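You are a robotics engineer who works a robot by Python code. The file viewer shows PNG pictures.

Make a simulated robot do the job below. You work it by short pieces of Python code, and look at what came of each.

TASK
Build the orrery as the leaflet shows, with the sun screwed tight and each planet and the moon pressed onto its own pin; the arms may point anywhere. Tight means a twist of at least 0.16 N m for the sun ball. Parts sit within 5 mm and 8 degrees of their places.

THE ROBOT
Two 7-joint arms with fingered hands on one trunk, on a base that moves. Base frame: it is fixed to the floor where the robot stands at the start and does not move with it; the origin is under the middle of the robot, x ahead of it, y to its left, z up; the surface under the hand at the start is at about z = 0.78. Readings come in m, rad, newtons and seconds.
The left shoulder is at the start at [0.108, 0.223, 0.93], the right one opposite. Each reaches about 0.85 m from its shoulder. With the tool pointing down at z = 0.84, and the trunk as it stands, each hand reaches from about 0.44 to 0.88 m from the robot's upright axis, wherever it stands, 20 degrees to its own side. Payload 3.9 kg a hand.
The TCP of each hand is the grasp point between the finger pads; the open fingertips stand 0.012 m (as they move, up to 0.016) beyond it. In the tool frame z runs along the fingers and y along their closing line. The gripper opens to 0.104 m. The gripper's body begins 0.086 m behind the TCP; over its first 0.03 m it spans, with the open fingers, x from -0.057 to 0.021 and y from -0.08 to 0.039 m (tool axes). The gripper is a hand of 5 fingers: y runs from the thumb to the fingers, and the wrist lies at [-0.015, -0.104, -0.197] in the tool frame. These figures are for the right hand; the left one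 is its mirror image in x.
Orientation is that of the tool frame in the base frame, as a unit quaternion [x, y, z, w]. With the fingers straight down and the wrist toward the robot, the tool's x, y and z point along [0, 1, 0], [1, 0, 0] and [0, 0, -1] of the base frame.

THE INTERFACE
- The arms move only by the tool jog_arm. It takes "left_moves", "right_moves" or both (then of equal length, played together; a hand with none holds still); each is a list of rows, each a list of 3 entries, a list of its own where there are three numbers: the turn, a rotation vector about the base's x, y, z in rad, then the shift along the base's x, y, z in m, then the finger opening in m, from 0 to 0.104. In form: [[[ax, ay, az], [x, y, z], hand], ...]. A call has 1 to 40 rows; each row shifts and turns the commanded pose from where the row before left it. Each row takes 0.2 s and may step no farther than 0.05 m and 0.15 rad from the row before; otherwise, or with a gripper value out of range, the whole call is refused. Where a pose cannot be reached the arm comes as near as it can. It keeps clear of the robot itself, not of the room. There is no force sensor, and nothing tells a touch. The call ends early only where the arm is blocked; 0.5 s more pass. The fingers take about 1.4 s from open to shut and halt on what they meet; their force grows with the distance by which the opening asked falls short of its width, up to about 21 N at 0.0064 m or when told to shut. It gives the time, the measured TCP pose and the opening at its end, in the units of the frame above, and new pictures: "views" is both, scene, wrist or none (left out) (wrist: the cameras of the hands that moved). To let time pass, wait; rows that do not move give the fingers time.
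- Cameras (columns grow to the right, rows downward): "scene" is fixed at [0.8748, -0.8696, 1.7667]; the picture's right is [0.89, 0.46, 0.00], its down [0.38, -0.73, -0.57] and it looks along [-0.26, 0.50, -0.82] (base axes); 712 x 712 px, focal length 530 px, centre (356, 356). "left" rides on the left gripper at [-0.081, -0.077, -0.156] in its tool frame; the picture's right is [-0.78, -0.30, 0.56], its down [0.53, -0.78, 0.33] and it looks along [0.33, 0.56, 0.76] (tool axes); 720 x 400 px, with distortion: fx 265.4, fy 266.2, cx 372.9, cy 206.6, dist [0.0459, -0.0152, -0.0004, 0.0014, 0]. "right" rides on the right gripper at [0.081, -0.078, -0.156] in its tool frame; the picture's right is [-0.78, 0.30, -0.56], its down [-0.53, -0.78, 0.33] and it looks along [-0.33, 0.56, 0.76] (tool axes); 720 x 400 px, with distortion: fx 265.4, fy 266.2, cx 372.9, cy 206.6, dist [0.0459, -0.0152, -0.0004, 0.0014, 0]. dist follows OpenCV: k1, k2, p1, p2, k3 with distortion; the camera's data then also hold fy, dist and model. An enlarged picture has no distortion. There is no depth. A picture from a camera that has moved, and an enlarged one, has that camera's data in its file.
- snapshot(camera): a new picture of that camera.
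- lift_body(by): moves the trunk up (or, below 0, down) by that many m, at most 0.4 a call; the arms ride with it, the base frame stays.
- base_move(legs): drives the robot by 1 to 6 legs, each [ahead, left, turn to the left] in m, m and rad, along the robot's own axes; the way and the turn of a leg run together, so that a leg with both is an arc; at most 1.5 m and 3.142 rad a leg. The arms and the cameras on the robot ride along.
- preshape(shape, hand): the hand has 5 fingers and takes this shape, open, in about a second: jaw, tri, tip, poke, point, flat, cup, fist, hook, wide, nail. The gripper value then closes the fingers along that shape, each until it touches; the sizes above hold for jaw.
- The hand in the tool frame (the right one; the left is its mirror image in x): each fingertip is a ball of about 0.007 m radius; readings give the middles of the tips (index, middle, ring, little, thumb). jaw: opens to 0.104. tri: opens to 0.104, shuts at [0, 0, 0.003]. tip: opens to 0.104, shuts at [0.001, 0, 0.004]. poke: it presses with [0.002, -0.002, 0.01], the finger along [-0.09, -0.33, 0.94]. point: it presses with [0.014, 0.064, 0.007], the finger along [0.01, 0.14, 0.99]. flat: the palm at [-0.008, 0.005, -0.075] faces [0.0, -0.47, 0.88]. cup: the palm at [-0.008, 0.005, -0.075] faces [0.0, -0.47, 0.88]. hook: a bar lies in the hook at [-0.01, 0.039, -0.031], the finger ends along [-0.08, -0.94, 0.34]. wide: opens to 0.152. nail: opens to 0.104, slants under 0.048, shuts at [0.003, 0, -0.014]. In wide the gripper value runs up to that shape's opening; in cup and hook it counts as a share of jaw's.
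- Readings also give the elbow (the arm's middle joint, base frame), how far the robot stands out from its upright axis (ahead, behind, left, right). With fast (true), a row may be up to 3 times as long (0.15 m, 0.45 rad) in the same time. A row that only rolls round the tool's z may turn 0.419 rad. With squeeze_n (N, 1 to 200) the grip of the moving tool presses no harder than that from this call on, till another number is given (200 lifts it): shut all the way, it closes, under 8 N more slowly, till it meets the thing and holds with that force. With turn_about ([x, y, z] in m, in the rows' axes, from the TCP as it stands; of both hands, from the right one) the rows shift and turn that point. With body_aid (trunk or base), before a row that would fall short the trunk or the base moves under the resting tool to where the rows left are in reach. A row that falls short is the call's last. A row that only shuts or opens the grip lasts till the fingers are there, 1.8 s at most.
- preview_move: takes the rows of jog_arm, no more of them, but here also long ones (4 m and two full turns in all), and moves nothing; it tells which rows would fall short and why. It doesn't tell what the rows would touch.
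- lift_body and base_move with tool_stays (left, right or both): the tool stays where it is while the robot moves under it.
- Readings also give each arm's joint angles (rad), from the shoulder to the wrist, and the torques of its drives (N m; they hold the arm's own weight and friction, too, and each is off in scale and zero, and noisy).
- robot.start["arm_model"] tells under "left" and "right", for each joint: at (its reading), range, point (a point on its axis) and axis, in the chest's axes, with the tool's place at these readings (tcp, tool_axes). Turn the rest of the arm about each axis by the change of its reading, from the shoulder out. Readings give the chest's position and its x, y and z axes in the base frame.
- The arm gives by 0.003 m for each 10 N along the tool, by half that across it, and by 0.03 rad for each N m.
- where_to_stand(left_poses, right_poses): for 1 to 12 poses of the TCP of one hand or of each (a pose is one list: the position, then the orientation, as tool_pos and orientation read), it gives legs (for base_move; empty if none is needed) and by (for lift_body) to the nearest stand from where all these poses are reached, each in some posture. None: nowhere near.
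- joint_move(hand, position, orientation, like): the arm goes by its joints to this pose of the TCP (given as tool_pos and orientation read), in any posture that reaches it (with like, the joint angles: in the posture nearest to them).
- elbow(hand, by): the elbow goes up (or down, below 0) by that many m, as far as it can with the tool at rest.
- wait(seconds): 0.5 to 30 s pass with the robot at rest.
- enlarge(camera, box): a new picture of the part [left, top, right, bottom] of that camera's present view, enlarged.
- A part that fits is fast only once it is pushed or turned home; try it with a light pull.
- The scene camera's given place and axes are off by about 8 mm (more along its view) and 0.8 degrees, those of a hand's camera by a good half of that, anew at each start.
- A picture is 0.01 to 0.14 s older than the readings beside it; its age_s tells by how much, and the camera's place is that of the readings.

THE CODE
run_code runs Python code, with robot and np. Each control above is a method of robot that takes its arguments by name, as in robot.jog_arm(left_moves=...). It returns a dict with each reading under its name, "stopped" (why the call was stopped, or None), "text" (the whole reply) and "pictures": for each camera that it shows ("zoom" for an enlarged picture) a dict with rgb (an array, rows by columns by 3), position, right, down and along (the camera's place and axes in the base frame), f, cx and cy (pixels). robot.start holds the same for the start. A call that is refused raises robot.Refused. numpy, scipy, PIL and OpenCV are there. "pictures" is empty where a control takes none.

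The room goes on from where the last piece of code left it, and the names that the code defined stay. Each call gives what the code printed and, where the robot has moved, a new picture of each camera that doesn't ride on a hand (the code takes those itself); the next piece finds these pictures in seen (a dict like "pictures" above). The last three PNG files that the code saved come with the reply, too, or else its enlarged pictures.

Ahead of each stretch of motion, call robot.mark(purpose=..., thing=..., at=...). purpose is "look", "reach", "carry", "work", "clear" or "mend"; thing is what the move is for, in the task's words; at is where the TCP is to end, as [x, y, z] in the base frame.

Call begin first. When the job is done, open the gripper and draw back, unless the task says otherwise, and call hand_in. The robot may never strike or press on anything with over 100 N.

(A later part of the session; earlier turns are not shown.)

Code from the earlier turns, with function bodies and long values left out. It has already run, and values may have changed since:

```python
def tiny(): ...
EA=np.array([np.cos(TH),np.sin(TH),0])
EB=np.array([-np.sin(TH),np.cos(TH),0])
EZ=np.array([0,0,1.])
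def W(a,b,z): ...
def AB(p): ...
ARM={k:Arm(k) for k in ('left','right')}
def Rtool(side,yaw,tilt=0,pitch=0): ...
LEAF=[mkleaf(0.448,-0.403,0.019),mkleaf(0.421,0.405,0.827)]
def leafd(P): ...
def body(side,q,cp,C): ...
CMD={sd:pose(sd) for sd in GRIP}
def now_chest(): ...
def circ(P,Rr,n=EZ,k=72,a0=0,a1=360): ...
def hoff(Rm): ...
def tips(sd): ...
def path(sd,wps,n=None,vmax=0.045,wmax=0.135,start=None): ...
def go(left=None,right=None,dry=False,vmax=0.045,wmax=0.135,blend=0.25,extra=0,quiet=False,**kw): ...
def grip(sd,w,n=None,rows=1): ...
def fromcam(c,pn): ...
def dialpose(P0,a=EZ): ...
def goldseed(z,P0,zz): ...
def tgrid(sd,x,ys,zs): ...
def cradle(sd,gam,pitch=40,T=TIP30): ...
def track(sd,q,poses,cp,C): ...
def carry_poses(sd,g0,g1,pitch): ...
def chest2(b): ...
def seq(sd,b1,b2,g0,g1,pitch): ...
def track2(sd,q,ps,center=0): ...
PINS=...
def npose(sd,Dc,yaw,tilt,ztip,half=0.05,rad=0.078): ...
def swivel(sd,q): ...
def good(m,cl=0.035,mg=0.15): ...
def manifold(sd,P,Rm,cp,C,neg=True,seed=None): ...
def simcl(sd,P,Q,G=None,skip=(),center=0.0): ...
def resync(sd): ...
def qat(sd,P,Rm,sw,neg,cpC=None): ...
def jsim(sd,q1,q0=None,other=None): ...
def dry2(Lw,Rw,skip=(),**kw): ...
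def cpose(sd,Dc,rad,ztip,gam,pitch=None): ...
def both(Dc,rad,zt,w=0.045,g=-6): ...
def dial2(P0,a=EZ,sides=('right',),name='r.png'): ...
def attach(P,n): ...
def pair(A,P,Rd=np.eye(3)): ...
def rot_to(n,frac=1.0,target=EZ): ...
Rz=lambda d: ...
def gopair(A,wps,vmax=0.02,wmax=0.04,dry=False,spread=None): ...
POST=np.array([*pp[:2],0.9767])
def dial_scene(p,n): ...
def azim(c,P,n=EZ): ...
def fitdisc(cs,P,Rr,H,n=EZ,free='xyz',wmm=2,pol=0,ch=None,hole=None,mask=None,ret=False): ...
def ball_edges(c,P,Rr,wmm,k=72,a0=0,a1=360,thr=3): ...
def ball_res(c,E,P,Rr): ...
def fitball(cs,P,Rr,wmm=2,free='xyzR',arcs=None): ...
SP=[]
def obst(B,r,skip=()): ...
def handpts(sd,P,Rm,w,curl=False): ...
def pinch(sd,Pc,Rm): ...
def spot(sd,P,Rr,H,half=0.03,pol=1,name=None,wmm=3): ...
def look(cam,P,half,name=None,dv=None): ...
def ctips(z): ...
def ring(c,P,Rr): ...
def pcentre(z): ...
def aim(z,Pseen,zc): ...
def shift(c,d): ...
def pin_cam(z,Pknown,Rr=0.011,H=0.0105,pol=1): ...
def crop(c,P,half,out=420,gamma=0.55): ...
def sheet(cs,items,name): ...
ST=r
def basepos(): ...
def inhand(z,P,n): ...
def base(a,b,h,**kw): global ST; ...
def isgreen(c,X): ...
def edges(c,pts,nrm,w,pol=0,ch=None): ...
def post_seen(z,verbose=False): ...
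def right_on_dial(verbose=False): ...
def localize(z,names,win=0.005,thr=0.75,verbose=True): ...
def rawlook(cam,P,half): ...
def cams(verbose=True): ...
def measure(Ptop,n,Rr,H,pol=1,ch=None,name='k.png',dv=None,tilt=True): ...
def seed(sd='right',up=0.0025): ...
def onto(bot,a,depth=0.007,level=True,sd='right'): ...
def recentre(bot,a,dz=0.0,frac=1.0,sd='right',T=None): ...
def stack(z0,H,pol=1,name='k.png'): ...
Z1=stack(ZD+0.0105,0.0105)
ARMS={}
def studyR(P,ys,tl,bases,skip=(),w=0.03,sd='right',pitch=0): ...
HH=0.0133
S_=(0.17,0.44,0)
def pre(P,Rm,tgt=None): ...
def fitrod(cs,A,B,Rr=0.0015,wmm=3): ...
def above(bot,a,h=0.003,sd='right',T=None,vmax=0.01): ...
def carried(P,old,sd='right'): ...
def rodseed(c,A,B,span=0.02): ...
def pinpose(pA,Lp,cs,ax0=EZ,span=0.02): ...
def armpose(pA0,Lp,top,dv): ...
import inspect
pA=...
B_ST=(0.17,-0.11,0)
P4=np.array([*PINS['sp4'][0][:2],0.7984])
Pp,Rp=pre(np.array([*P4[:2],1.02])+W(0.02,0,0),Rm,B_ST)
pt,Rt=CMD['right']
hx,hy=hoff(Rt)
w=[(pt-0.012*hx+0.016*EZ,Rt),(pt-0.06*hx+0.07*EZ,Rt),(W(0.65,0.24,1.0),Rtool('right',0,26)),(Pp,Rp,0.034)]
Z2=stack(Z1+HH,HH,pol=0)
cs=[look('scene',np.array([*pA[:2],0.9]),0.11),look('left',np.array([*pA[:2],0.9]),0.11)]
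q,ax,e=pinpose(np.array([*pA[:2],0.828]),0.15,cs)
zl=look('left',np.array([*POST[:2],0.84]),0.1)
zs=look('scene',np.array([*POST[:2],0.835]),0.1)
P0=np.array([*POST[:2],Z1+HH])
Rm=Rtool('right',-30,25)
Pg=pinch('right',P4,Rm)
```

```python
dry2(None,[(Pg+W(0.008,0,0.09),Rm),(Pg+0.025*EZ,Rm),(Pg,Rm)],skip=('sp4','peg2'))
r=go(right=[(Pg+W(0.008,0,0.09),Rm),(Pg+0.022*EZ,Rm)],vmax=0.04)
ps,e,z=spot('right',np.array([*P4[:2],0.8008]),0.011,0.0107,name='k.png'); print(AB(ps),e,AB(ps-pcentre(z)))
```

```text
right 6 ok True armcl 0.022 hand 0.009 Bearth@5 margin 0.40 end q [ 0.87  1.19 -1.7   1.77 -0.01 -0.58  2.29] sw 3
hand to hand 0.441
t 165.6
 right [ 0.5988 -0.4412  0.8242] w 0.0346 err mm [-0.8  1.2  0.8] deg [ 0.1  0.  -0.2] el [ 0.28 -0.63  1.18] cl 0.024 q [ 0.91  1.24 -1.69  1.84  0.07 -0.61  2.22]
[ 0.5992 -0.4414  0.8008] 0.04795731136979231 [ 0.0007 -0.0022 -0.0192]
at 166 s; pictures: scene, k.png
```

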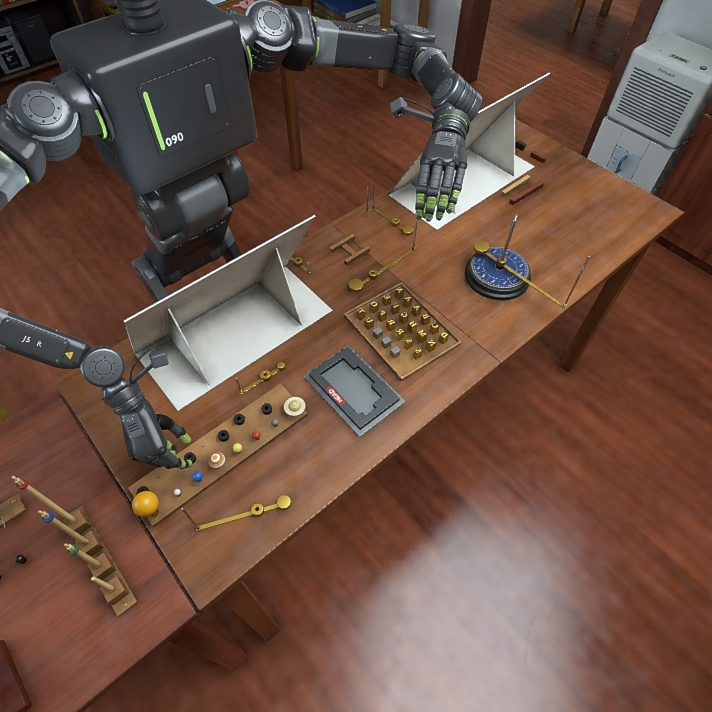

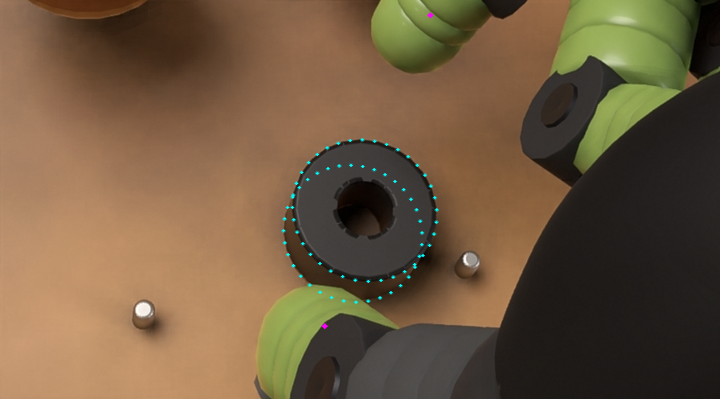

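```python
tg=aim(z,ps,0.7984); Rt=CMD['right'][1]
r=go(right=[(tg+0.008*EZ,Rt),(tg,Rt)],vmax=0.01,blend=0)
ps,e,z=spot('right',ps,0.011,0.0107,name='k.png'); print(AB(ps),e,AB(ps-pcentre(z)),AB(pcentre(z)))
```

```text
t 166.6
 right [ 0.6012 -0.4454  0.8028] w 0.0346 err mm [ 1.1 -1.1  1.3] deg [0.1 0.  0.1] el [ 0.28 -0.62  1.17] cl 0.034 q [ 0.85  1.2  -1.66  1.77  0.01 -0.57  2.27]
[ 0.6009 -0.4418  0.8008] 0.04171694824875623 [-0.0023  0.0007  0.001 ] [ 0.6032 -0.4425  0.7998]
at 167 s; pictures: scene, k.png
```

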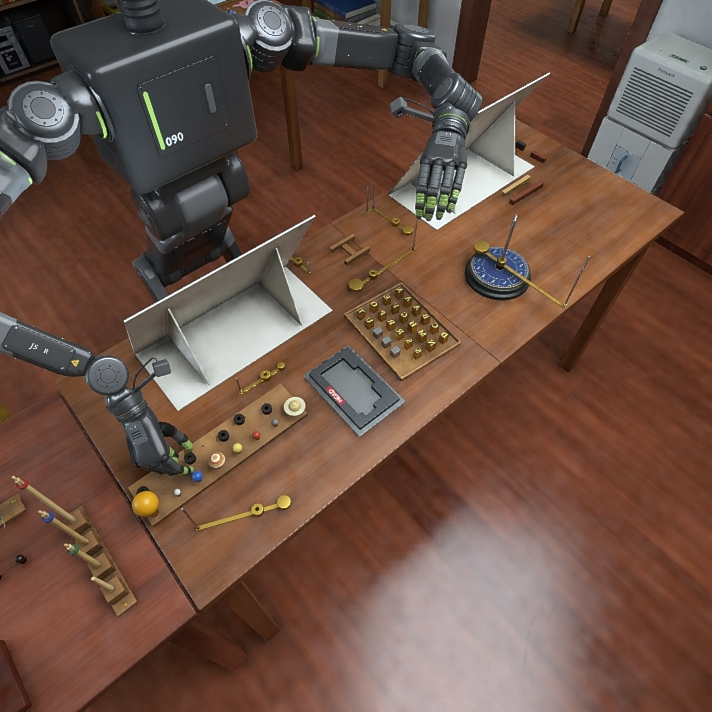

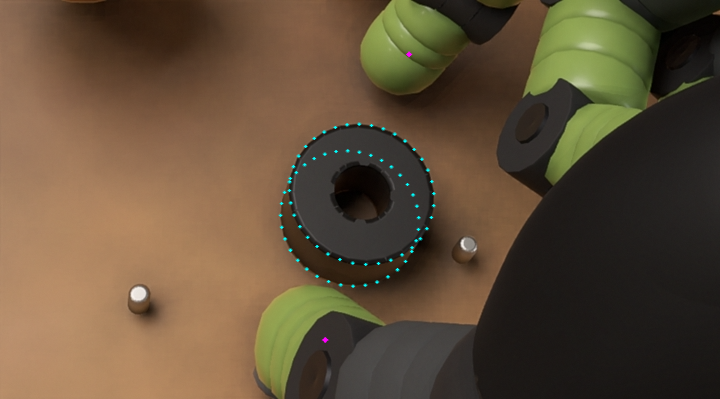

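```python
tg=aim(z,ps,0.7984); pt,Rt=CMD['right']; print(AB(tg-pt))
r=go(right=[(pt+0.75*(tg-pt),Rt,0.029)],vmax=0.01,blend=0)
grip('right',0.0,8)
ps2,e,z=spot('right',ps,0.011,0.0107,name='k.png'); print(AB(ps2),e,AB(ps2-pcentre(z)),AB(pcentre(z)))
```

```text
[-0.0023  0.0007 -0.0008]
t 167.3
 right [ 0.5997 -0.4445  0.8011] w 0.0282 err mm [ 1.3 -0.7  0.2] deg [ 0.   0.1 -0.2] el [ 0.28 -0.62  1.17] cl 0.033 q [ 0.85  1.2  -1.66  1.77  0.   -0.58  2.27]
t 168.4
 right [ 0.6    -0.4435  0.8008] w 0.0207 err mm [ 1.6  0.3 -0.1] deg [ 0.   0.1 -0.2] el [ 0.28 -0.62  1.17] cl 0.033 q [ 0.85  1.2  -1.66  1.77  0.   -0.58  2.27]
[ 0.5991 -0.4407  0.8008] 0.055146741719740155 [-0.0015  0.0005  0.0031] [ 0.6007 -0.4412  0.7977]
at 168 s; pictures: scene, k.png
```

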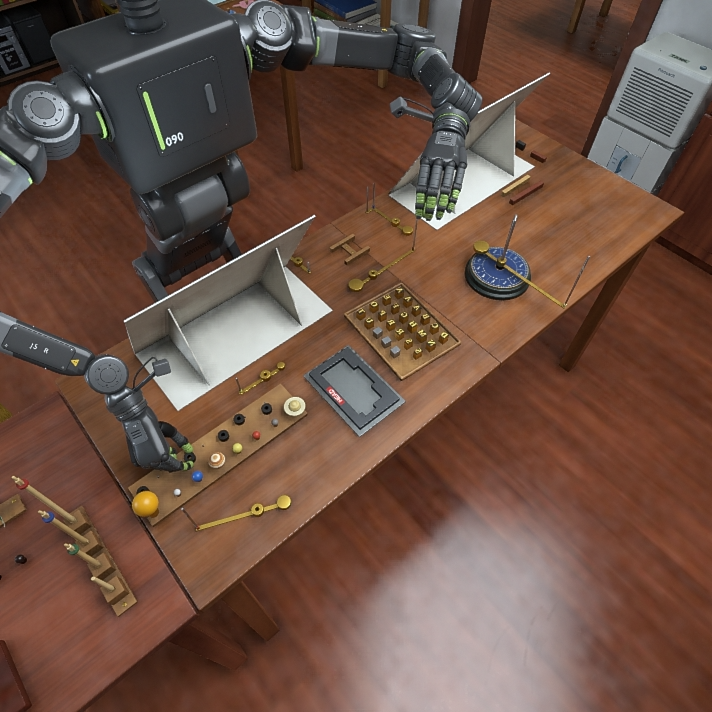

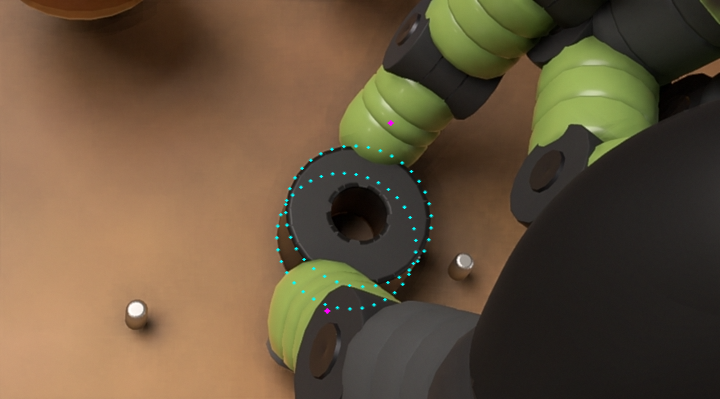

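```python
print(np.array(ST['right_fingertips']).round(4))
robot.mark(purpose='carry',thing='spacer',at=[float(x) for x in POST+0.01*EZ])
old=CMD['right']; pt,Rt=old
r=go(right=[(pt+0.02*EZ,Rt)],vmax=0.008,blend=0)
print(np.array(ST['right_fingertips']).round(4))
ps3,e,z=spot('right',ps2+0.02*EZ,0.011,0.0107,name='k.png'); print(AB(ps3),e,AB(ps3-pcentre(z)))
```

```text
[[ 0.0007  0.015   0.0026]
 [-0.0083 -0.0031 -0.0554]
 [-0.0254 -0.0066 -0.0629]
 [-0.0356 -0.0068 -0.0684]
 [ 0.001  -0.0172  0.0021]]
t 170.2
 right [ 0.5993 -0.4435  0.8198] w 0.0203 err mm [ 0.9  0.3 -1.1] deg [-0.1  0.2 -0.1] el [ 0.28 -0.63  1.18] cl 0.028 q [ 0.88  1.23 -1.66  1.83  0.06 -0.6   2.22]
[[ 0.0002  0.0161  0.0043]
 [-0.0084 -0.0026 -0.0549]
 [-0.0247 -0.0059 -0.063 ]
 [-0.0356 -0.0068 -0.0684]
 [ 0.0008 -0.0167  0.0021]]
[ 0.5973 -0.4413  0.8208] 0.09405610355894996 [-0.002   0.0007  0.0042]
at 170 s; pictures: scene, k.png
```

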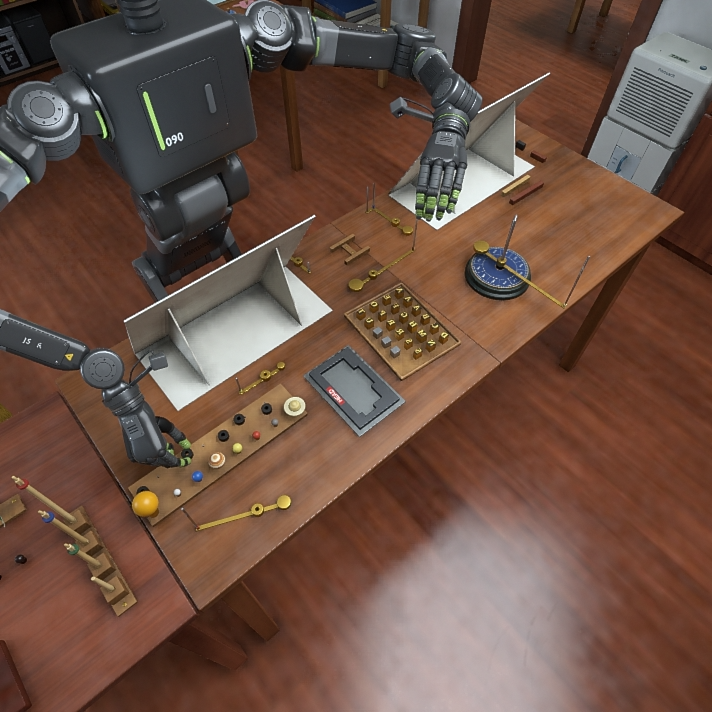

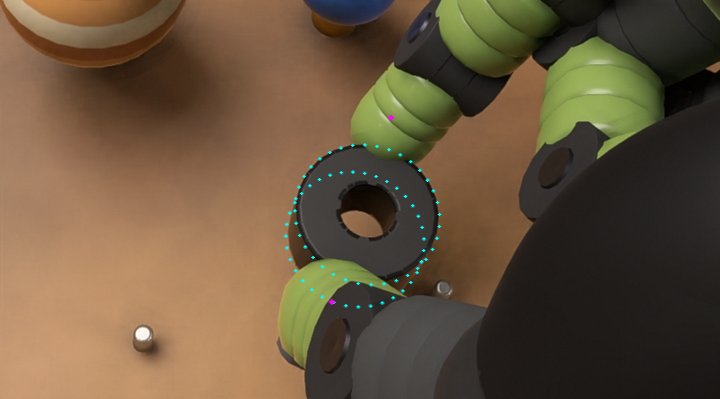

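```python
PINS.pop('sp4',None)
pt,Rt=CMD['right']
off=Rt.T@(np.array([*ps3[:2],0.8208])-z['tool'][0]); print(off)
Rs_=Rtool('right',20,25); Ptop=POST+0.04*EZ
Pp,Rp=pre(Ptop-Rs_@off,Rs_,S_); print(AB(Pp))
w=[(pt+W(0.012,0,0.09),Rt),(W(0.655,-0.36,1.0),Rtool('right',-12,25)),(Pp,Rp)]
dry2(None,w)
```

```text
[ 0.0023 -0.0021 -0.0007]
[ 0.681  -0.1413  1.0151]
right 12 ok True armcl 0.026 hand 0.027 leaf@0 margin 0.51 end q [ 1.46  0.68 -1.66  1.69  1.28 -0.68  0.93] sw 4
hand to hand 0.212
at 170 s; pictures: none, as the robot has not moved
```

```python
r=go(right=w)
base(*S_)
top=CMD['right'][0]+CMD['right'][1]@off; print(AB(top-POST))
dv=cams()
p,a,bot=measure(top,EZ,0.011,0.0107,pol=1,dv=dv)
```

```text
t 173.7
 right [ 0.6834 -0.1421  1.0171] w 0.0203 err mm [ 2.4 -0.8  2. ] deg [ 0.1  0.2 -0.1] el [ 0.44 -0.51  1.24] cl 0.136 q [ 1.47  0.68 -1.67  1.7   1.29 -0.68  0.93]
t 177.1 None base [0.1705 0.4526] h 0.5 [('left', [0.661, 0.652, 1.146]), ('right', [0.68, 0.414, 1.018])]
[0.0003 0.0135 0.0426]
  right: 6 marks res 0.01 mm dv [-0.9 -0.7  0.4 -1.4  0.5 -0.7]
  left: 8 marks res 0.02 mm dv [ 0.3 -0.4  0.4 -0.3 -0.8 -1.3]
top [0.678  0.4157 1.0159] axis [0.0034 0.0078 1.    ] bottom-post mm [ 0.6  14.42 28.53] res 0.074 88
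at 177 s; pictures: scene, k.png
```

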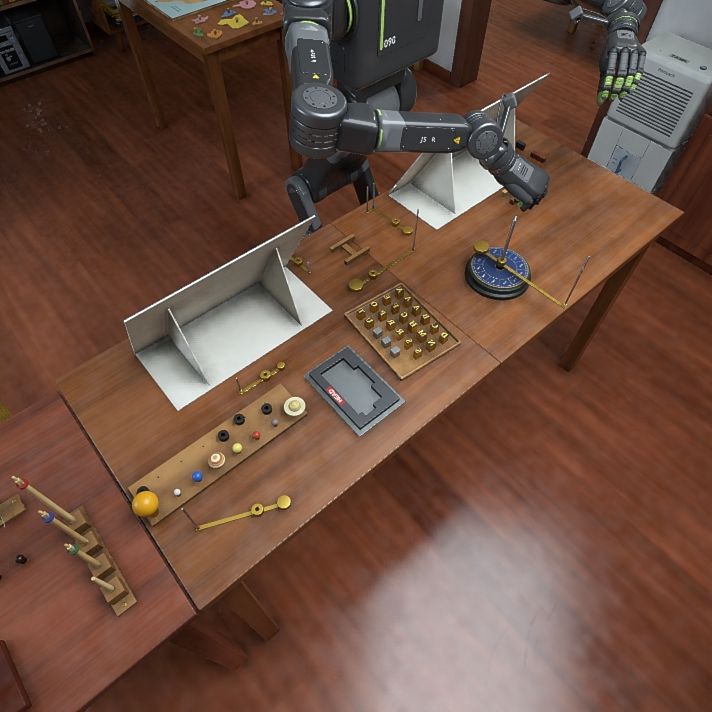

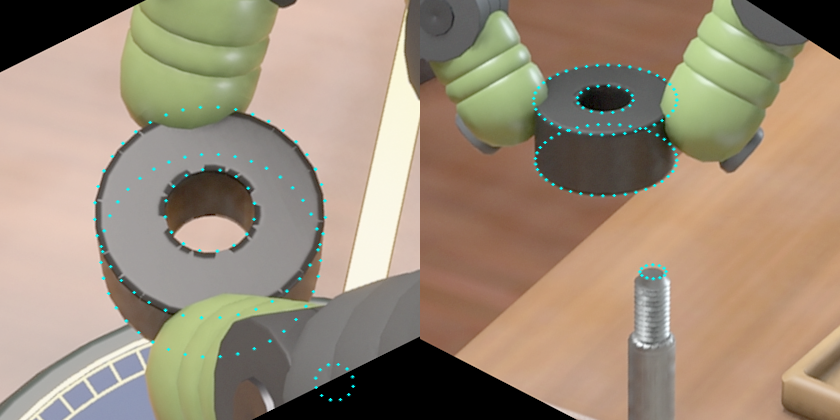

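```python
old=CMD['right']
above(bot,a,0.003)
p,a,bot=measure(carried(p,old),EZ,0.011,0.0107,pol=1,dv=cams())
```

```text
t 178.3
 right [0.6796 0.3978 0.9916] w 0.0203 err mm [-0.1 -1.5 -0.6] deg [0.1 0.1 0. ] el [0.44 0.03 1.23] cl 0.124 q [ 1.42  0.71 -1.68  1.69  1.27 -0.63  0.89]
  right: 6 marks res 0.02 mm dv [-1.  -0.4 -0.1 -0.7  0.7 -1.5]
  left: 8 marks res 0.02 mm dv [-0.8 -0.6  0.9 -0.2  0.1  0.6]
top [0.678  0.4001 0.9906] axis [0.0097 0.0177 0.9998] bottom-post mm [ 0.59 -1.23  3.18] res 0.066 85
at 178 s; pictures: scene, k.png
```

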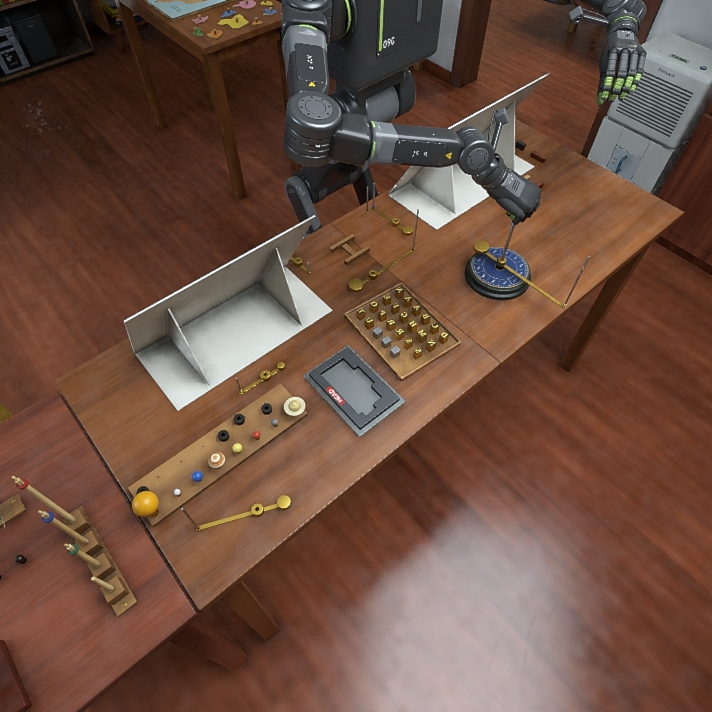

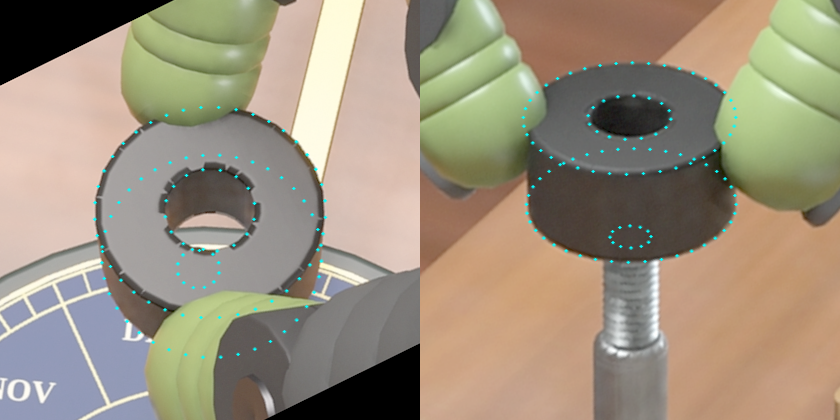

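```python
old=CMD['right']
am=(a+np.array([*(0.0034*EA+0.0078*EB)[:2],1]))/2; am/=np.linalg.norm(am)
go(right=[recentre(bot,am,dz=-0.002),recentre(bot,am,dz=-0.0115)],vmax=0.005,blend=0)
p,a,bot=measure(carried(p,old),EZ,0.011,0.0107,pol=1,dv=cams())
```

```text
t 180.1
 right [0.6788 0.3992 0.979 ] w 0.0203 err mm [-0.2 -1.2 -1.7] deg [-0.  -0.   0.2] el [0.44 0.03 1.22] cl 0.116 q [ 1.39  0.71 -1.68  1.69  1.24 -0.6   0.9 ]
  right: 5 marks res 0.02 mm dv [-0.5 -0.4  1.1 -1.7  0.6  0.4]
  left: 8 marks res 0.02 mm dv [-0.8 -0.6  0.9 -0.2  0.1  0.7]
top [0.677  0.4014 0.9778] axis [0.0014 0.0074 1.    ] bottom-post mm [-0.33  0.15 -9.64] res 0.065 87
at 180 s; pictures: scene, k.png
```

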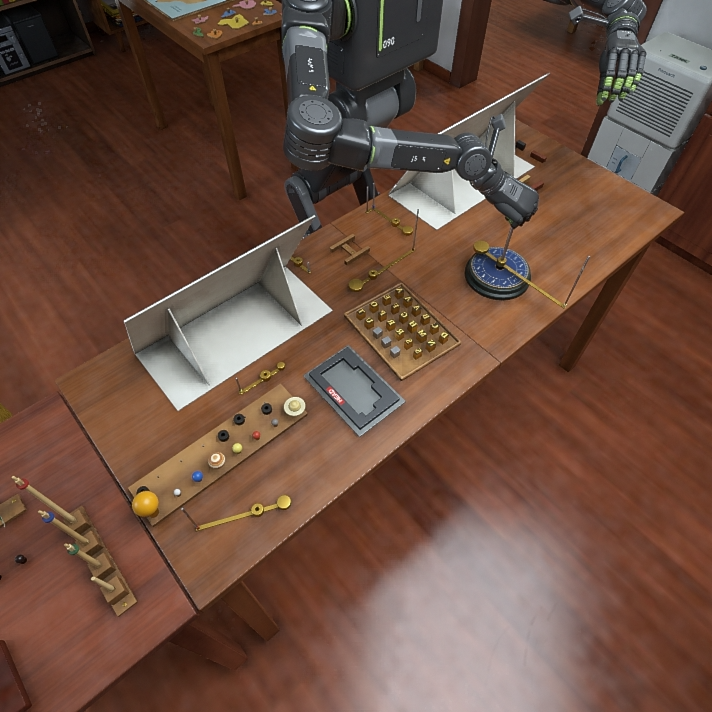

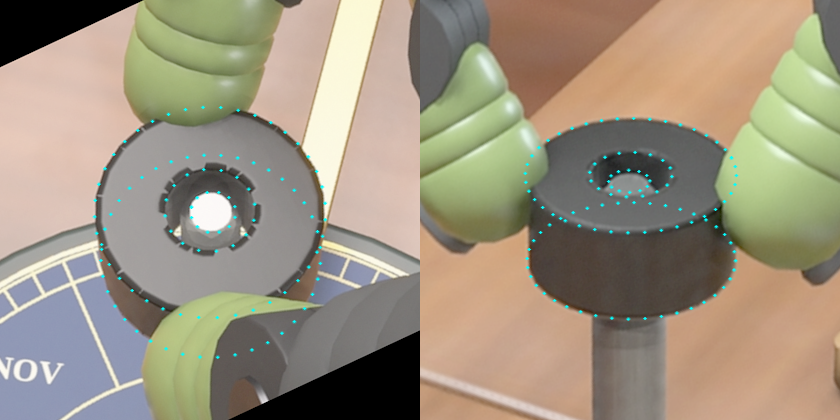

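```python
old=CMD['right']
go(right=[recentre(bot,EZ,dz=-0.002),recentre(bot,EZ,dz=-0.016)],vmax=0.005,blend=0)
p,a,bot=measure(carried(p,old),EZ,0.011,0.0107,pol=1,dv=cams())
```

```text
t 181.2
 right [0.6774 0.3988 0.9636] w 0.0203 err mm [-1.8 -1.4 -1.1] deg [-0.1 -0.   0.1] el [0.44 0.03 1.21] cl 0.108 q [ 1.36  0.7  -1.68  1.66  1.21 -0.58  0.9 ]
  right: 5 marks res 0.00 mm dv [-0.1 -1.  -0.1 -1.4 -0.  -0.5]
  left: 8 marks res 0.02 mm dv [-0.8 -0.6  1.  -0.2  0.1  0.6]
top [0.6774 0.4017 0.9621] axis [0.0181 0.0051 0.9998] bottom-post mm [ -0.17   0.44 -25.27] res 0.096 80
at 181 s; pictures: scene, k.png
```

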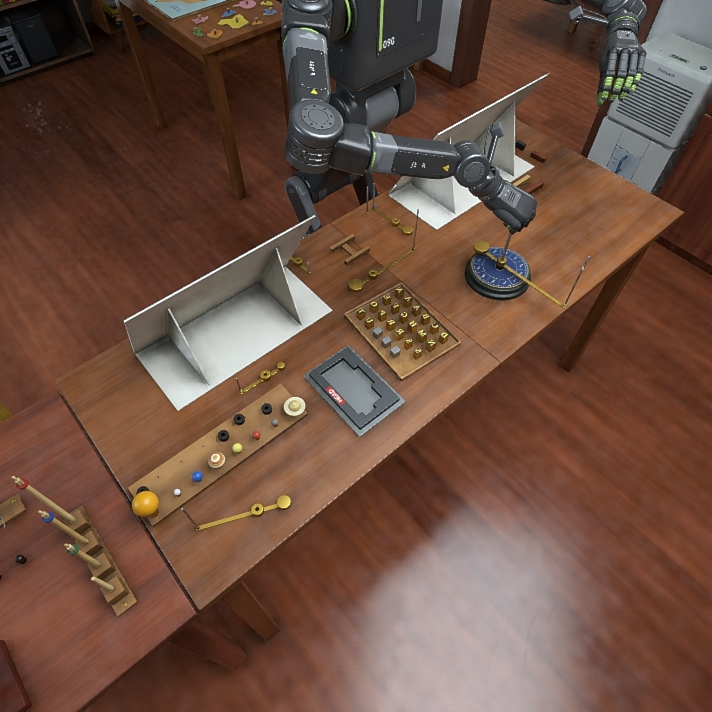

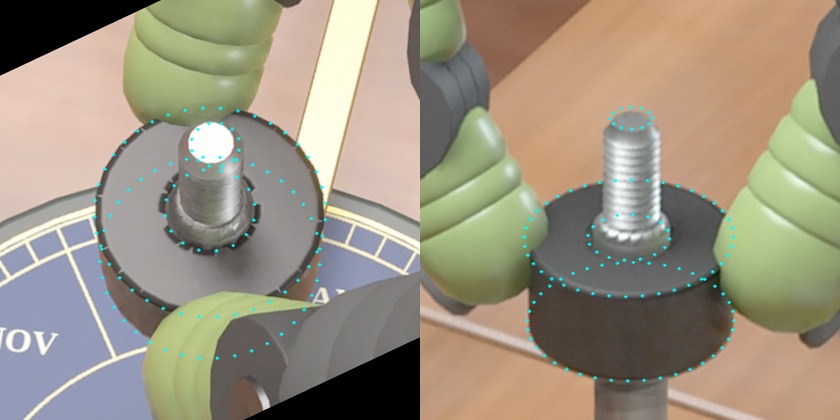

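```python
old=CMD['right']; pt,Rt=old
tg=pt+W(-0.0002,-0.0005,-(bot[2]-Z2-0.0008))
dry2(None,[(tg,Rt)],skip=('post','stand'),vmax=0.02)
go(right=[(pt+W(-0.0001,-0.0003,-0.02),Rt),(tg,Rt)],vmax=0.02,blend=0)
p,a,bot=measure(carried(p,old),EZ,0.011,0.0107,pol=1,dv=cams()); print(bot[2]-Z2)
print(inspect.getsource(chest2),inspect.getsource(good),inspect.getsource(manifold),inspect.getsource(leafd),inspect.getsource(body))
print(ARMS)
```

```text
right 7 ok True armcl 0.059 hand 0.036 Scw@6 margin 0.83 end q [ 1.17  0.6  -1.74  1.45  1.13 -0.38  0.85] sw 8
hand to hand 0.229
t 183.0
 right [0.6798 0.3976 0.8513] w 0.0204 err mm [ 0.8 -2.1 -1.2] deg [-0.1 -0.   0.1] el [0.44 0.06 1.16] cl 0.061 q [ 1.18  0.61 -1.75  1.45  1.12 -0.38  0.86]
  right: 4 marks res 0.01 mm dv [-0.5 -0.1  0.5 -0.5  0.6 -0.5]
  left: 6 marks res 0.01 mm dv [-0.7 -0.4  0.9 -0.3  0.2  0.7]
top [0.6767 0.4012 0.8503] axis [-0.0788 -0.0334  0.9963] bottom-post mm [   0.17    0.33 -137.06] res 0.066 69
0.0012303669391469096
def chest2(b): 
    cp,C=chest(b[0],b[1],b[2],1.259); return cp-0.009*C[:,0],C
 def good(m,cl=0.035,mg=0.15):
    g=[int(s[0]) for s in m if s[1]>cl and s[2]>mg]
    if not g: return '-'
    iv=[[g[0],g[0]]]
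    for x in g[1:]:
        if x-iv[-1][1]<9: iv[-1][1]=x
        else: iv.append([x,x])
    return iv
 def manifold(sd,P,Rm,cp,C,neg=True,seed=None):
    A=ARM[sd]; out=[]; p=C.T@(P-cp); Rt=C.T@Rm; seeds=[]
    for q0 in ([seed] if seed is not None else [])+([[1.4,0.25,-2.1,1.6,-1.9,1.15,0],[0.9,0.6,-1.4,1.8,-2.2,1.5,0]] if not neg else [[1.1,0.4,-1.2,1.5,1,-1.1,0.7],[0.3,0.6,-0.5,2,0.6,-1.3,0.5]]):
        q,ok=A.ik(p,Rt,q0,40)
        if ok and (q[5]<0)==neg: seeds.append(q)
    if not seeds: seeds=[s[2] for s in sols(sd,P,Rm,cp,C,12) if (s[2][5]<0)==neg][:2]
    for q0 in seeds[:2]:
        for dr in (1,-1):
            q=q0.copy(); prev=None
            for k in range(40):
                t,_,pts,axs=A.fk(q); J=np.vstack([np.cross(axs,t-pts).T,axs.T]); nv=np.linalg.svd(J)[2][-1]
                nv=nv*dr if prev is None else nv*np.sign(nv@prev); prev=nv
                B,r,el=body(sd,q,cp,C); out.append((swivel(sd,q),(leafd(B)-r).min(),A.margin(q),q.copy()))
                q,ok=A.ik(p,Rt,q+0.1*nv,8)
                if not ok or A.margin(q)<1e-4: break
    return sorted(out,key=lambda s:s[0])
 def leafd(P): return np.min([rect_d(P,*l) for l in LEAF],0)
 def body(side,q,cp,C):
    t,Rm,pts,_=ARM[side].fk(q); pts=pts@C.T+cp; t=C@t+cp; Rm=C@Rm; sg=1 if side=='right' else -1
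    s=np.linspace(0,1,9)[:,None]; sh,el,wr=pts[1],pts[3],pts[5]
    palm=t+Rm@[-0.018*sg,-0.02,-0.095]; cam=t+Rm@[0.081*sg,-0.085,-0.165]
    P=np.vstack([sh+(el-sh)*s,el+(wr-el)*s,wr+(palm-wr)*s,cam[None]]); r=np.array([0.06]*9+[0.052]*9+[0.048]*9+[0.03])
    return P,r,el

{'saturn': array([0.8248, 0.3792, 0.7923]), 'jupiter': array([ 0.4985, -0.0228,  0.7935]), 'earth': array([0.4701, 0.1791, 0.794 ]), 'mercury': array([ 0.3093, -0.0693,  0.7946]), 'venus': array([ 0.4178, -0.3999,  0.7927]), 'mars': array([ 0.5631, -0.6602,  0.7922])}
at 183 s; pictures: scene, k.png
```

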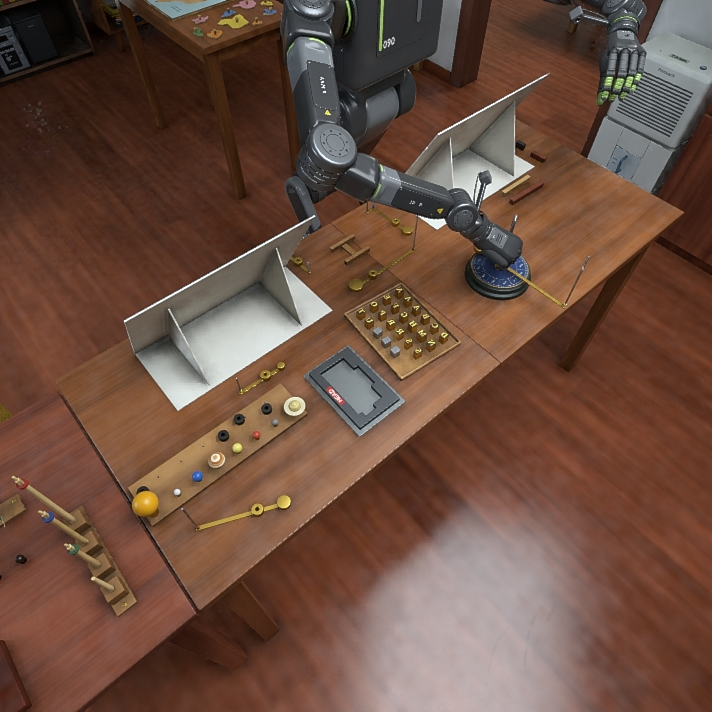

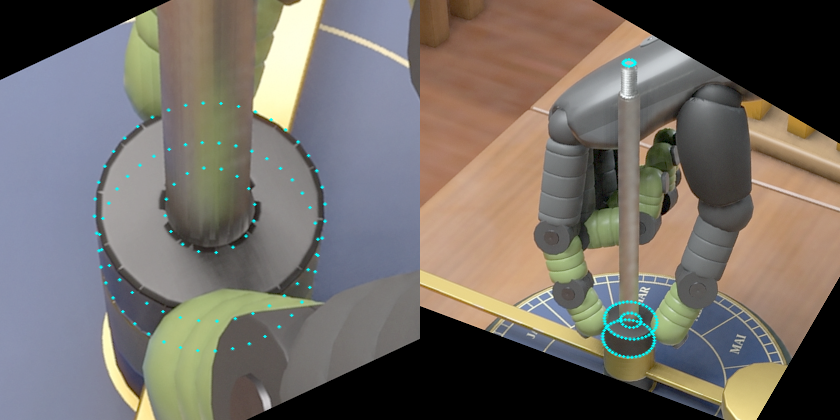

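```python
robot.mark(purpose='clear',thing='spacer',at=[float(x) for x in W(0.66,0.33,0.93)])
grip('right',0.036)
PJ=np.array([*ARMS['jupiter'][:2],0.7898])
studyR(PJ,[60,70,80,90],25,[(0.17,0.44,0),(0.12,0.44,0),(0.08,0.44,0),(0.12,0.35,0),(0.08,0.3,0)],skip=('juphub',),w=0.036)
studyR(PJ,[60,70,80,90],20,[(0.17,0.44,0),(0.12,0.44,0)],skip=('juphub',),w=0.036)
tiny()
```

```text
t 184.5
 right [0.6798 0.3975 0.8517] w 0.0366 err mm [ 0.7 -2.2 -0.8] deg [ 0.1 -0.   0. ] el [0.44 0.06 1.16] cl 0.061 q [ 1.18  0.61 -1.75  1.46  1.12 -0.38  0.87]
(0.17, 0.44, 0) | y60 5jupcw - | y70 3jupcw - | y80 3jupcw - | y90 4jupcw -
(0.12, 0.44, 0) | y60 5jupcw - | y70 3jupcw - | y80 3jupcw - | y90 4jupcw -
(0.08, 0.44, 0) | y60 5jupcw - | y70 3jupcw - | y80 3jupcw - | y90 4jupcw -
(0.12, 0.35, 0) | y60 5jupcw - | y70 3jupcw - | y80 3jupcw - | y90 4jupcw -
(0.08, 0.3, 0) | y60 5jupcw - | y70 3jupcw - | y80 3jupcw - | y90 4jupcw -
(0.17, 0.44, 0) | y60 6jupcw - | y70 4jupcw - | y80 3jupcw - | y90 4jupcw -
(0.12, 0.44, 0) | y60 6jupcw - | y70 4jupcw - | y80 3jupcw - | y90 4jupcw -
at 184 s; pictures: scene, t.png
```

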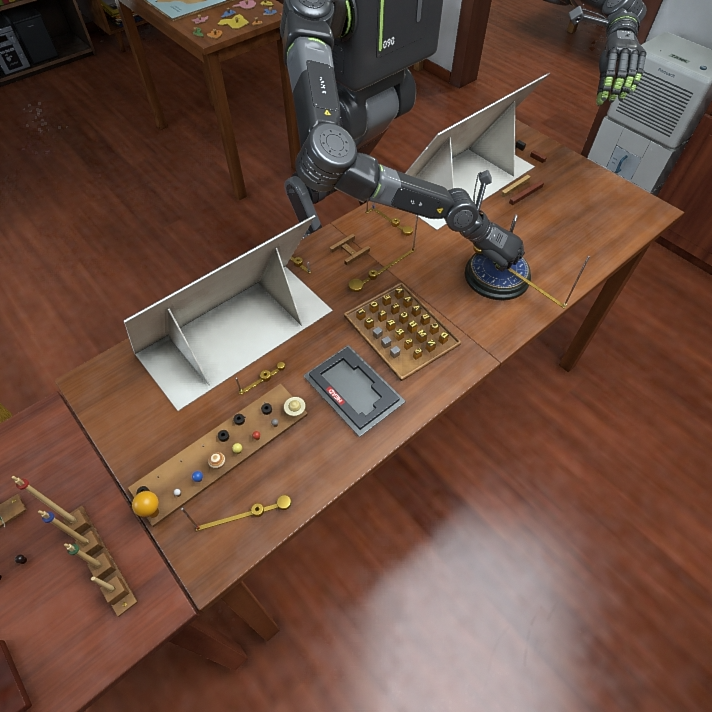

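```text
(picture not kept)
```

```python
def study2(P,ys,tl,bases,skip=(),w=0.036,sd='right',pitch=0):
    for b in bases:
        cp,C=chest2(b); s='%s'%(b,)
        for y in ys:
            Rm=Rtool(sd,y,tl,pitch); Pg=pinch(sd,P,Rm); d,k=obst(*handpts(sd,Pg,Rm,w,True),skip)
            m=[x for x in manifold(sd,Pg,Rm,cp,C,True,np.array(ST[sd+'_joint angles'])) if x[2]>0.12]
            if m:
                bst=max(m,key=lambda x:x[1]); s+=' | y%d h%.0f%s cl%.0f sw%.0f %s'%(y,d*1000,k[:5],bst[1]*1000,bst[0],good(m,0.015,0.12))
            else: s+=' | y%d h%.0f -'%(y,d*1000)
        print(s)
study2(PJ,[-30,0,20,40,55,70],25,[(0.17,0.44,0),(0.1,0.44,0),(0.17,0.52,0),(0.1,0.52,0),(0.17,0.5,-25),(0.12,0.35,0)],skip=('juphub',))
print([ (AB(l[0]).round(3),[np.round(x,3) if np.ndim(x)==0 else AB(x).round(3) for x in l[1:]]) for l in LEAF])
```

```text
(0.17, 0.44, 0) | y-30 h12jupcw cl62 sw-103 [[-119, 20]] | y0 h10leaf cl6 sw-66 - | y20 h-29leaf cl-33 sw-30 - | y40 h-4leaf cl-19 sw-116 - | y55 h7jupcw cl-12 sw-99 - | y70 h3jupcw cl-11 sw-83 -
(0.1, 0.44, 0) | y-30 h12jupcw cl62 sw-103 [[-121, 22]] | y0 h10leaf cl6 sw-65 - | y20 h-29leaf cl-33 sw2 - | y40 h-4leaf cl-19 sw-121 - | y55 h7jupcw cl-11 sw-103 - | y70 h3jupcw cl-5 sw-88 -
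(0.17, 0.52, 0) | y-30 h12jupcw cl62 sw-95 [[-111, 11]] | y0 h10leaf cl6 sw-34 - | y20 h-29leaf cl-33 sw-36 - | y40 h-4leaf cl-19 sw-110 - | y55 h7jupcw cl-7 sw-96 - | y70 h3jupcw cl-2 sw-77 -
(0.1, 0.52, 0) | y-30 h12jupcw cl62 sw-95 [[-135, 17]] | y0 h10leaf cl6 sw-1 - | y20 h-29leaf cl-33 sw-40 - | y40 h-4leaf cl-16 sw-120 - | y55 h7jupcw cl-4 sw-102 - | y70 h3jupcw cl7 sw-85 -
(0.17, 0.5, -25) | y-30 h12jupcw cl62 sw-75 [[-116, 33]] | y0 h10leaf cl6 sw16 - | y20 h-29leaf cl-33 sw-44 - | y40 h-4leaf cl-16 sw-109 - | y55 h7jupcw cl-3 sw-93 - | y70 h3jupcw cl10 sw-76 -
(0.12, 0.35, 0) | y-30 h12jupcw cl62 sw-108 [[-107, 33]] | y0 h10leaf cl6 sw-81 - | y20 h-29leaf cl-33 sw-100 - | y40 h-4leaf cl-20 sw-127 - | y55 h7jupcw cl-13 sw-110 - | y70 h3jupcw cl-18 sw-90 -
[(array([ 0.296, -0.403,  0.78 ]), [array([-0.,  1.,  0.]), array([0.502, 0.   , 0.865]), np.float64(0.422), np.float64(0.303)]), (array([0.269, 0.405, 0.78 ]), [array([-0.,  1.,  0.]), array([0.502, 0.   , 0.865]), np.float64(0.422), np.float64(0.303)])]
at 184 s; pictures: none, as the robot has not moved
```

```python
study2(PJ,[-90,-80,-70,-60,-50],25,[(0.17,0.44,0),(0.1,0.44,0),(0.05,0.44,0),(0.1,0.52,-20),(0.1,0.35,0),(0.1,0.52,-40)],skip=('juphub',))
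print()
study2(PJ,[80,90,100,110],25,[(0.1,0.52,0),(0.17,0.5,-25),(0.1,0.3,20),(0.17,0.1,30),(0.17,0.0,45)],skip=('juphub',))
print(AB(chest2(S_)[0]), AB(ARM['right'].fk(np.array(ST['right_joint angles']))[2][1]@now_chest()[1].T+now_chest()[0]))
print(ARM['right'].__dict__.keys())
```

```text
(0.17, 0.44, 0) | y-90 h3jupcw cl83 sw-23 [[-103, -21]] | y-80 h3jupcw cl103 sw-22 [[-103, -5]] | y-70 h5jupcw cl107 sw-108 [[-107, 2]] | y-60 h7jupcw cl97 sw-35 [[-108, 9]] | y-50 h10jupcw cl88 sw-12 [[-113, 14]]
(0.1, 0.44, 0) | y-90 h3jupcw cl83 sw-10 [[-103, -9]] | y-80 h3jupcw cl103 sw-11 [[-106, 0]] | y-70 h5jupcw cl107 sw-20 [[-106, 6]] | y-60 h7jupcw cl97 sw-110 [[-110, 13]] | y-50 h10jupcw cl88 sw-113 [[-113, 19]]
(0.05, 0.44, 0) | y-90 h3jupcw cl83 sw-7 [[-105, -7]] | y-80 h3jupcw cl103 sw1 [[-106, 1]] | y-70 h5jupcw cl107 sw-24 [[-107, 10]] | y-60 h7jupcw cl97 sw-109 [[-108, 18]] | y-50 h10jupcw cl88 sw-114 [[-114, 23]]
(0.1, 0.52, -20) | y-90 h3jupcw cl83 sw-25 [[-102, 13]] | y-80 h3jupcw cl103 sw23 [[-104, 23]] | y-70 h5jupcw cl107 sw30 [[-105, 29]] | y-60 h7jupcw cl97 sw35 [[-110, 34]] | y-50 h10jupcw cl88 sw-99 [[-113, 36]]
(0.1, 0.35, 0) | y-90 h3jupcw cl83 sw-45 [[-93, -45]] | y-80 h3jupcw cl103 sw-34 [[-96, -2]] | y-70 h5jupcw cl107 sw-96 [[-96, 5]] | y-60 h7jupcw cl97 sw-101 [[-100, 15]] | y-50 h10jupcw cl88 sw-103 [[-103, 21]]
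(0.1, 0.52, -40) | y-90 h3jupcw cl83 sw40 [[-85, 39]] | y-80 h3jupcw cl103 sw47 [[-88, 46]] | y-70 h5jupcw cl107 sw-89 [[-91, 50]] | y-60 h7jupcw cl97 sw-23 [[-93, 49]] | y-50 h10jupcw cl88 sw-87 [[-99, 49]]

(0.1, 0.52, 0) | y80 h3jupcw cl14 sw-74 - | y90 h4jupcw cl25 sw-63 [[-62, -51]] | y100 h5jupcw cl33 sw-51 [[-50, 34]] | y110 h7jupcw cl56 sw41 [[-41, 41]]
(0.17, 0.5, -25) | y80 h3jupcw cl18 sw-67 [[-67, -62]] | y90 h4jupcw cl31 sw-54 [[-54, -14], [35, 43]] | y100 h5jupcw cl46 sw-45 [[-44, 46]] | y110 h7jupcw cl62 sw-34 [[-34, 49]]
(0.1, 0.3, 20) | y80 h3jupcw cl9 sw20 - | y90 h4jupcw cl26 sw25 [[17, 24]] | y100 h5jupcw cl39 sw28 [[10, 27]] | y110 h7jupcw cl52 sw33 [[9, 33]]
(0.17, 0.1, 30) | y80 h3jupcw cl44 sw25 [[-7, 32]] | y90 h4jupcw cl50 sw33 [[-8, 32]] | y100 h5jupcw cl59 sw34 [[-10, 33]] | y110 h7jupcw cl70 sw36 [[-10, 35]]
(0.17, 0.0, 45) | y80 h3jupcw cl44 sw9 [[-21, 35]] | y90 h4jupcw cl50 sw28 [[-22, 30]] | y100 h5jupcw cl59 sw30 [[-24, 30]] | y110 h7jupcw cl70 sw32 [[-25, 32]]
[0.1422 0.44   1.259 ] [0.1794 0.2307 1.2653]
dict_keys(['p', 'ax', 'at', 'rg', 'tcp', 'R', 'side', 'K', 'K2'])
at 184 s; pictures: none, as the robot has not moved
```

```python
RJ=Rtool('right',-62,25); PgJ=pinch('right',PJ,RJ)
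pt,Rt=CMD['right']; hx,hy=hoff(Rt)
w=[(pt-0.012*hx+0.012*EZ,Rt),(pt-0.06*hx+0.05*EZ,Rtool('right',12,25)),(W(0.6,0.22,0.92),Rtool('right',-28,25)),(PgJ+W(0.015,0,0.08),RJ),(PgJ+0.022*EZ,RJ)]
dry2(None,w,skip=('stand','juphub'))
dry2(None,w+[(PgJ,RJ)],skip=('stand','juphub','jupcw'))
P_,Q_=path('right',w)[1:]
cp,C=now_chest(); q=np.array(ST['right_joint angles'])
for p_,R_ in zip(P_[1:],Q_[1:].as_matrix()):
    q,ok=ARM['right'].ik(C.T@(p_-cp),C.T@R_,q,center=0.0); B_,r_,el=body('right',q,cp,C)
    print(AB(p_).round(3),q.round(2),AB(el).round(2),'%.3f'%(leafd(B_)-r_).min(),obst(*handpts('right',p_,R_,0.036,True),('stand','juphub')))
print(ARM['right'].rg)
```

```text
right 13 ok True armcl 0.056 hand 0.019 jupcw@12 margin 0.14 end q [ 0.54  1.09 -1.61  2.21 -0.15 -1.51  2.76] sw 1
hand to hand 0.262
right 14 ok True armcl 0.057 hand 0.020 post@0 margin 0.14 end q [ 0.52  1.06 -1.62  2.14 -0.18 -1.47  2.78] sw 1
hand to hand 0.262
[0.686 0.38  0.873] [ 1.22  0.65 -1.75  1.48  1.18 -0.39  0.84] [0.43 0.05 1.17] 0.071 (0.021053569971169316, 'post')
[0.699 0.344 0.902] [ 1.26  0.74 -1.71  1.55  1.11 -0.47  0.97] [0.42 0.02 1.18] 0.078 (0.04988753771384825, 'post')
[0.698 0.318 0.909] [ 1.22  0.81 -1.66  1.64  0.89 -0.55  1.23] [0.4  0.01 1.18] 0.070 (0.07206546042068548, 'post')
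[0.681 0.289 0.914] [ 1.16  0.91 -1.59  1.77  0.7  -0.65  1.46] [ 0.38 -0.02  1.18] 0.060 (0.09921510695462152, 'post')
[0.655 0.261 0.918] [ 1.08  1.01 -1.54  1.91  0.54 -0.77  1.67] [ 0.35 -0.04  1.18] 0.056 (0.13006132426392628, 'post')
[0.625 0.236 0.919] [ 1.01  1.1  -1.5   2.05  0.41 -0.89  1.86] [ 0.32 -0.05  1.18] 0.059 (0.12694986251700946, 'jup')
[0.597 0.218 0.92 ] [ 0.94  1.16 -1.48  2.17  0.3  -1.03  2.04] [ 0.3  -0.06  1.18] 0.068 (0.113408317346881, 'jup')
[0.566 0.203 0.916] [ 0.87  1.19 -1.48  2.26  0.21 -1.18  2.2 ] [ 0.29 -0.07  1.18] 0.080 (0.10211568782256855, 'jup')
[0.534 0.187 0.906] [ 0.79  1.22 -1.5   2.34  0.11 -1.32  2.37] [ 0.27 -0.07  1.17] 0.093 (0.09791178412695271, 'jup')
[0.505 0.174 0.892] [ 0.71  1.21 -1.53  2.37  0.03 -1.45  2.52] [ 0.27 -0.07  1.16] 0.094 (0.08666691754100975, 'leaf')
[0.485 0.165 0.873] [ 0.64  1.16 -1.55  2.36 -0.02 -1.58  2.67] [ 0.27 -0.06  1.15] 0.091 (0.07434285223406835, 'jupcw')
[0.474 0.164 0.84 ] [ 0.58  1.13 -1.59  2.28 -0.1  -1.53  2.72] [ 0.27 -0.06  1.13] 0.092 (0.04106753813989155, 'jupcw')
[0.469 0.165 0.815] [ 0.54  1.09 -1.61  2.21 -0.15 -1.51  2.76] [ 0.27 -0.05  1.12] 0.095 (0.01934786635176567, 'jupcw')
[[-1.1519  2.9671]
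 [-0.4014  2.5656]
 [-2.5656  2.5656]
 [ 0.0349  2.5133]
 [-2.8623  2.8623]
 [-2.0071  2.0071]
 [-3.002   3.002 ]]
at 184 s; pictures: none, as the robot has not moved
```

```python
robot.mark(purpose='reach',thing='Jupiter arm',at=[float(x) for x in PgJ])
r=go(right=w)
Z3=stack(Z2+0.0107,0.0107,pol=1,name='k2.png')
ps,e,z=spot('right',np.array([*PJ[:2],0.7937]),0.011,HH,pol=0,name='k.png'); print(AB(ps),e,AB(ps-pcentre(z)))
```

```text
t 188.3
 right [0.4695 0.1626 0.8125] w 0.0367 err mm [-0.  -2.3 -2.3] deg [ 0.1 -0.1  0.1] el [ 0.26 -0.05  1.12] cl 0.094 q [ 0.51  1.09 -1.57  2.21 -0.16 -1.5   2.74]
top z 0.8504 (expected 0.8491) lateral 0.27 mm res 0.07
[0.4715 0.1666 0.7937] 0.1247994854437981 [-0.0002  0.002  -0.0139]
at 188 s; pictures: scene, k2.png, k.png
```

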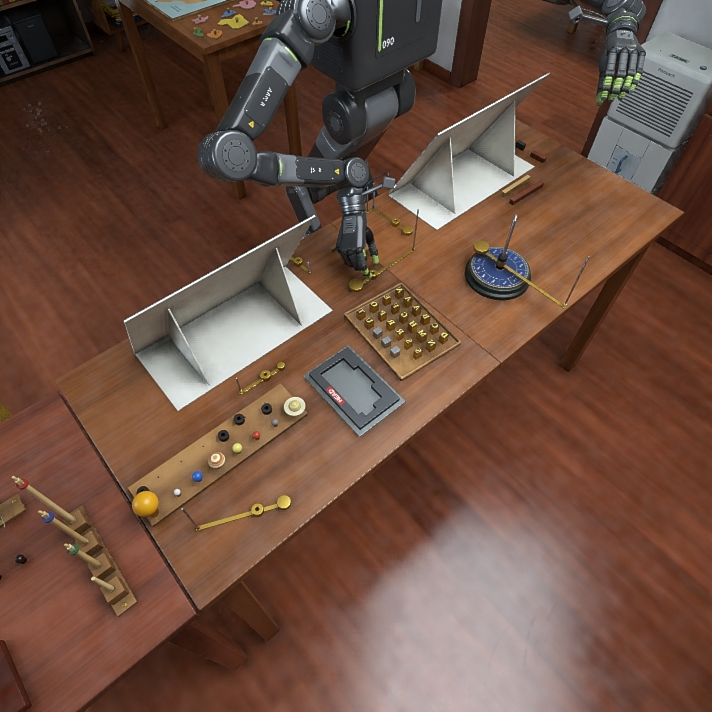

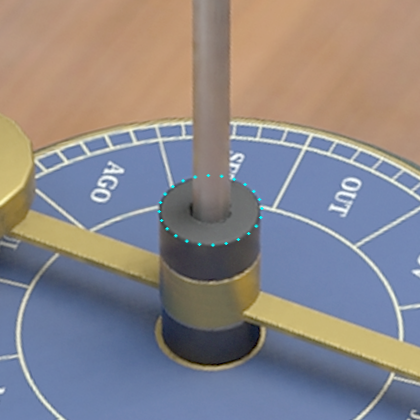

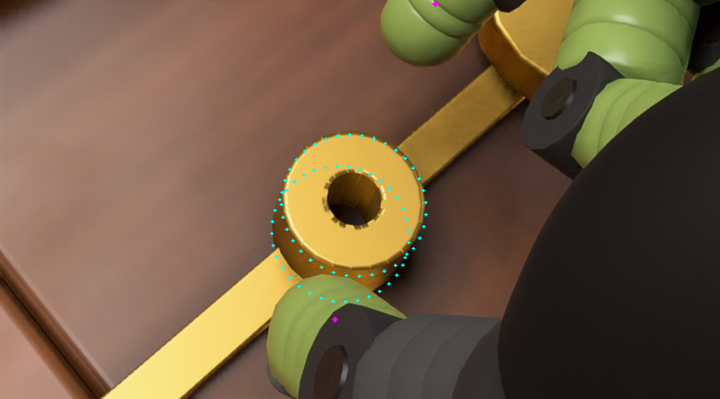

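```python
p_,_,_,_,e=fitdisc(z,ps,0.011,HH,free='xy',wmm=1.5,pol=0,hole=0.0043); print(AB(p_),e)
tg=aim(z,p_,0.7902); Rt=CMD['right'][1]; print(AB(tg-CMD['right'][0]))
r=go(right=[(tg+0.008*EZ,Rt,0.035),(tg,Rt,0.034)],vmax=0.009,blend=0)
ps,e,z=spot('right',p_,0.011,HH,pol=0,name='k.png',wmm=2); print(AB(ps),e,AB(ps-pcentre(z)),AB(pcentre(z)))
zs=look('scene',PJ,0.04); sheet([crop(zs,PJ,0.04)],[circ(np.array([*PJ[:2],0.7937]),0.011,k=24)]+list(tips('right')[[0,4]]),'k2.png')
```

```text
[0.4715 0.1665 0.7937] 0.11682489087249445
[-0.0002  0.0019 -0.0198]
t 189.4
 right [0.4691 0.1647 0.7921] w 0.0339 err mm [-0.2 -1.5 -2.3] deg [-0.  -0.1 -0. ] el [ 0.27 -0.05  1.11] cl 0.092 q [ 0.48  1.06 -1.57  2.14 -0.19 -1.48  2.76]
[0.4704 0.1665 0.7937] 0.15460807378899455 [ 0.0013 -0.0008  0.0032] [0.4691 0.1673 0.7905]
at 189 s; pictures: scene, k.png, k2.png
```

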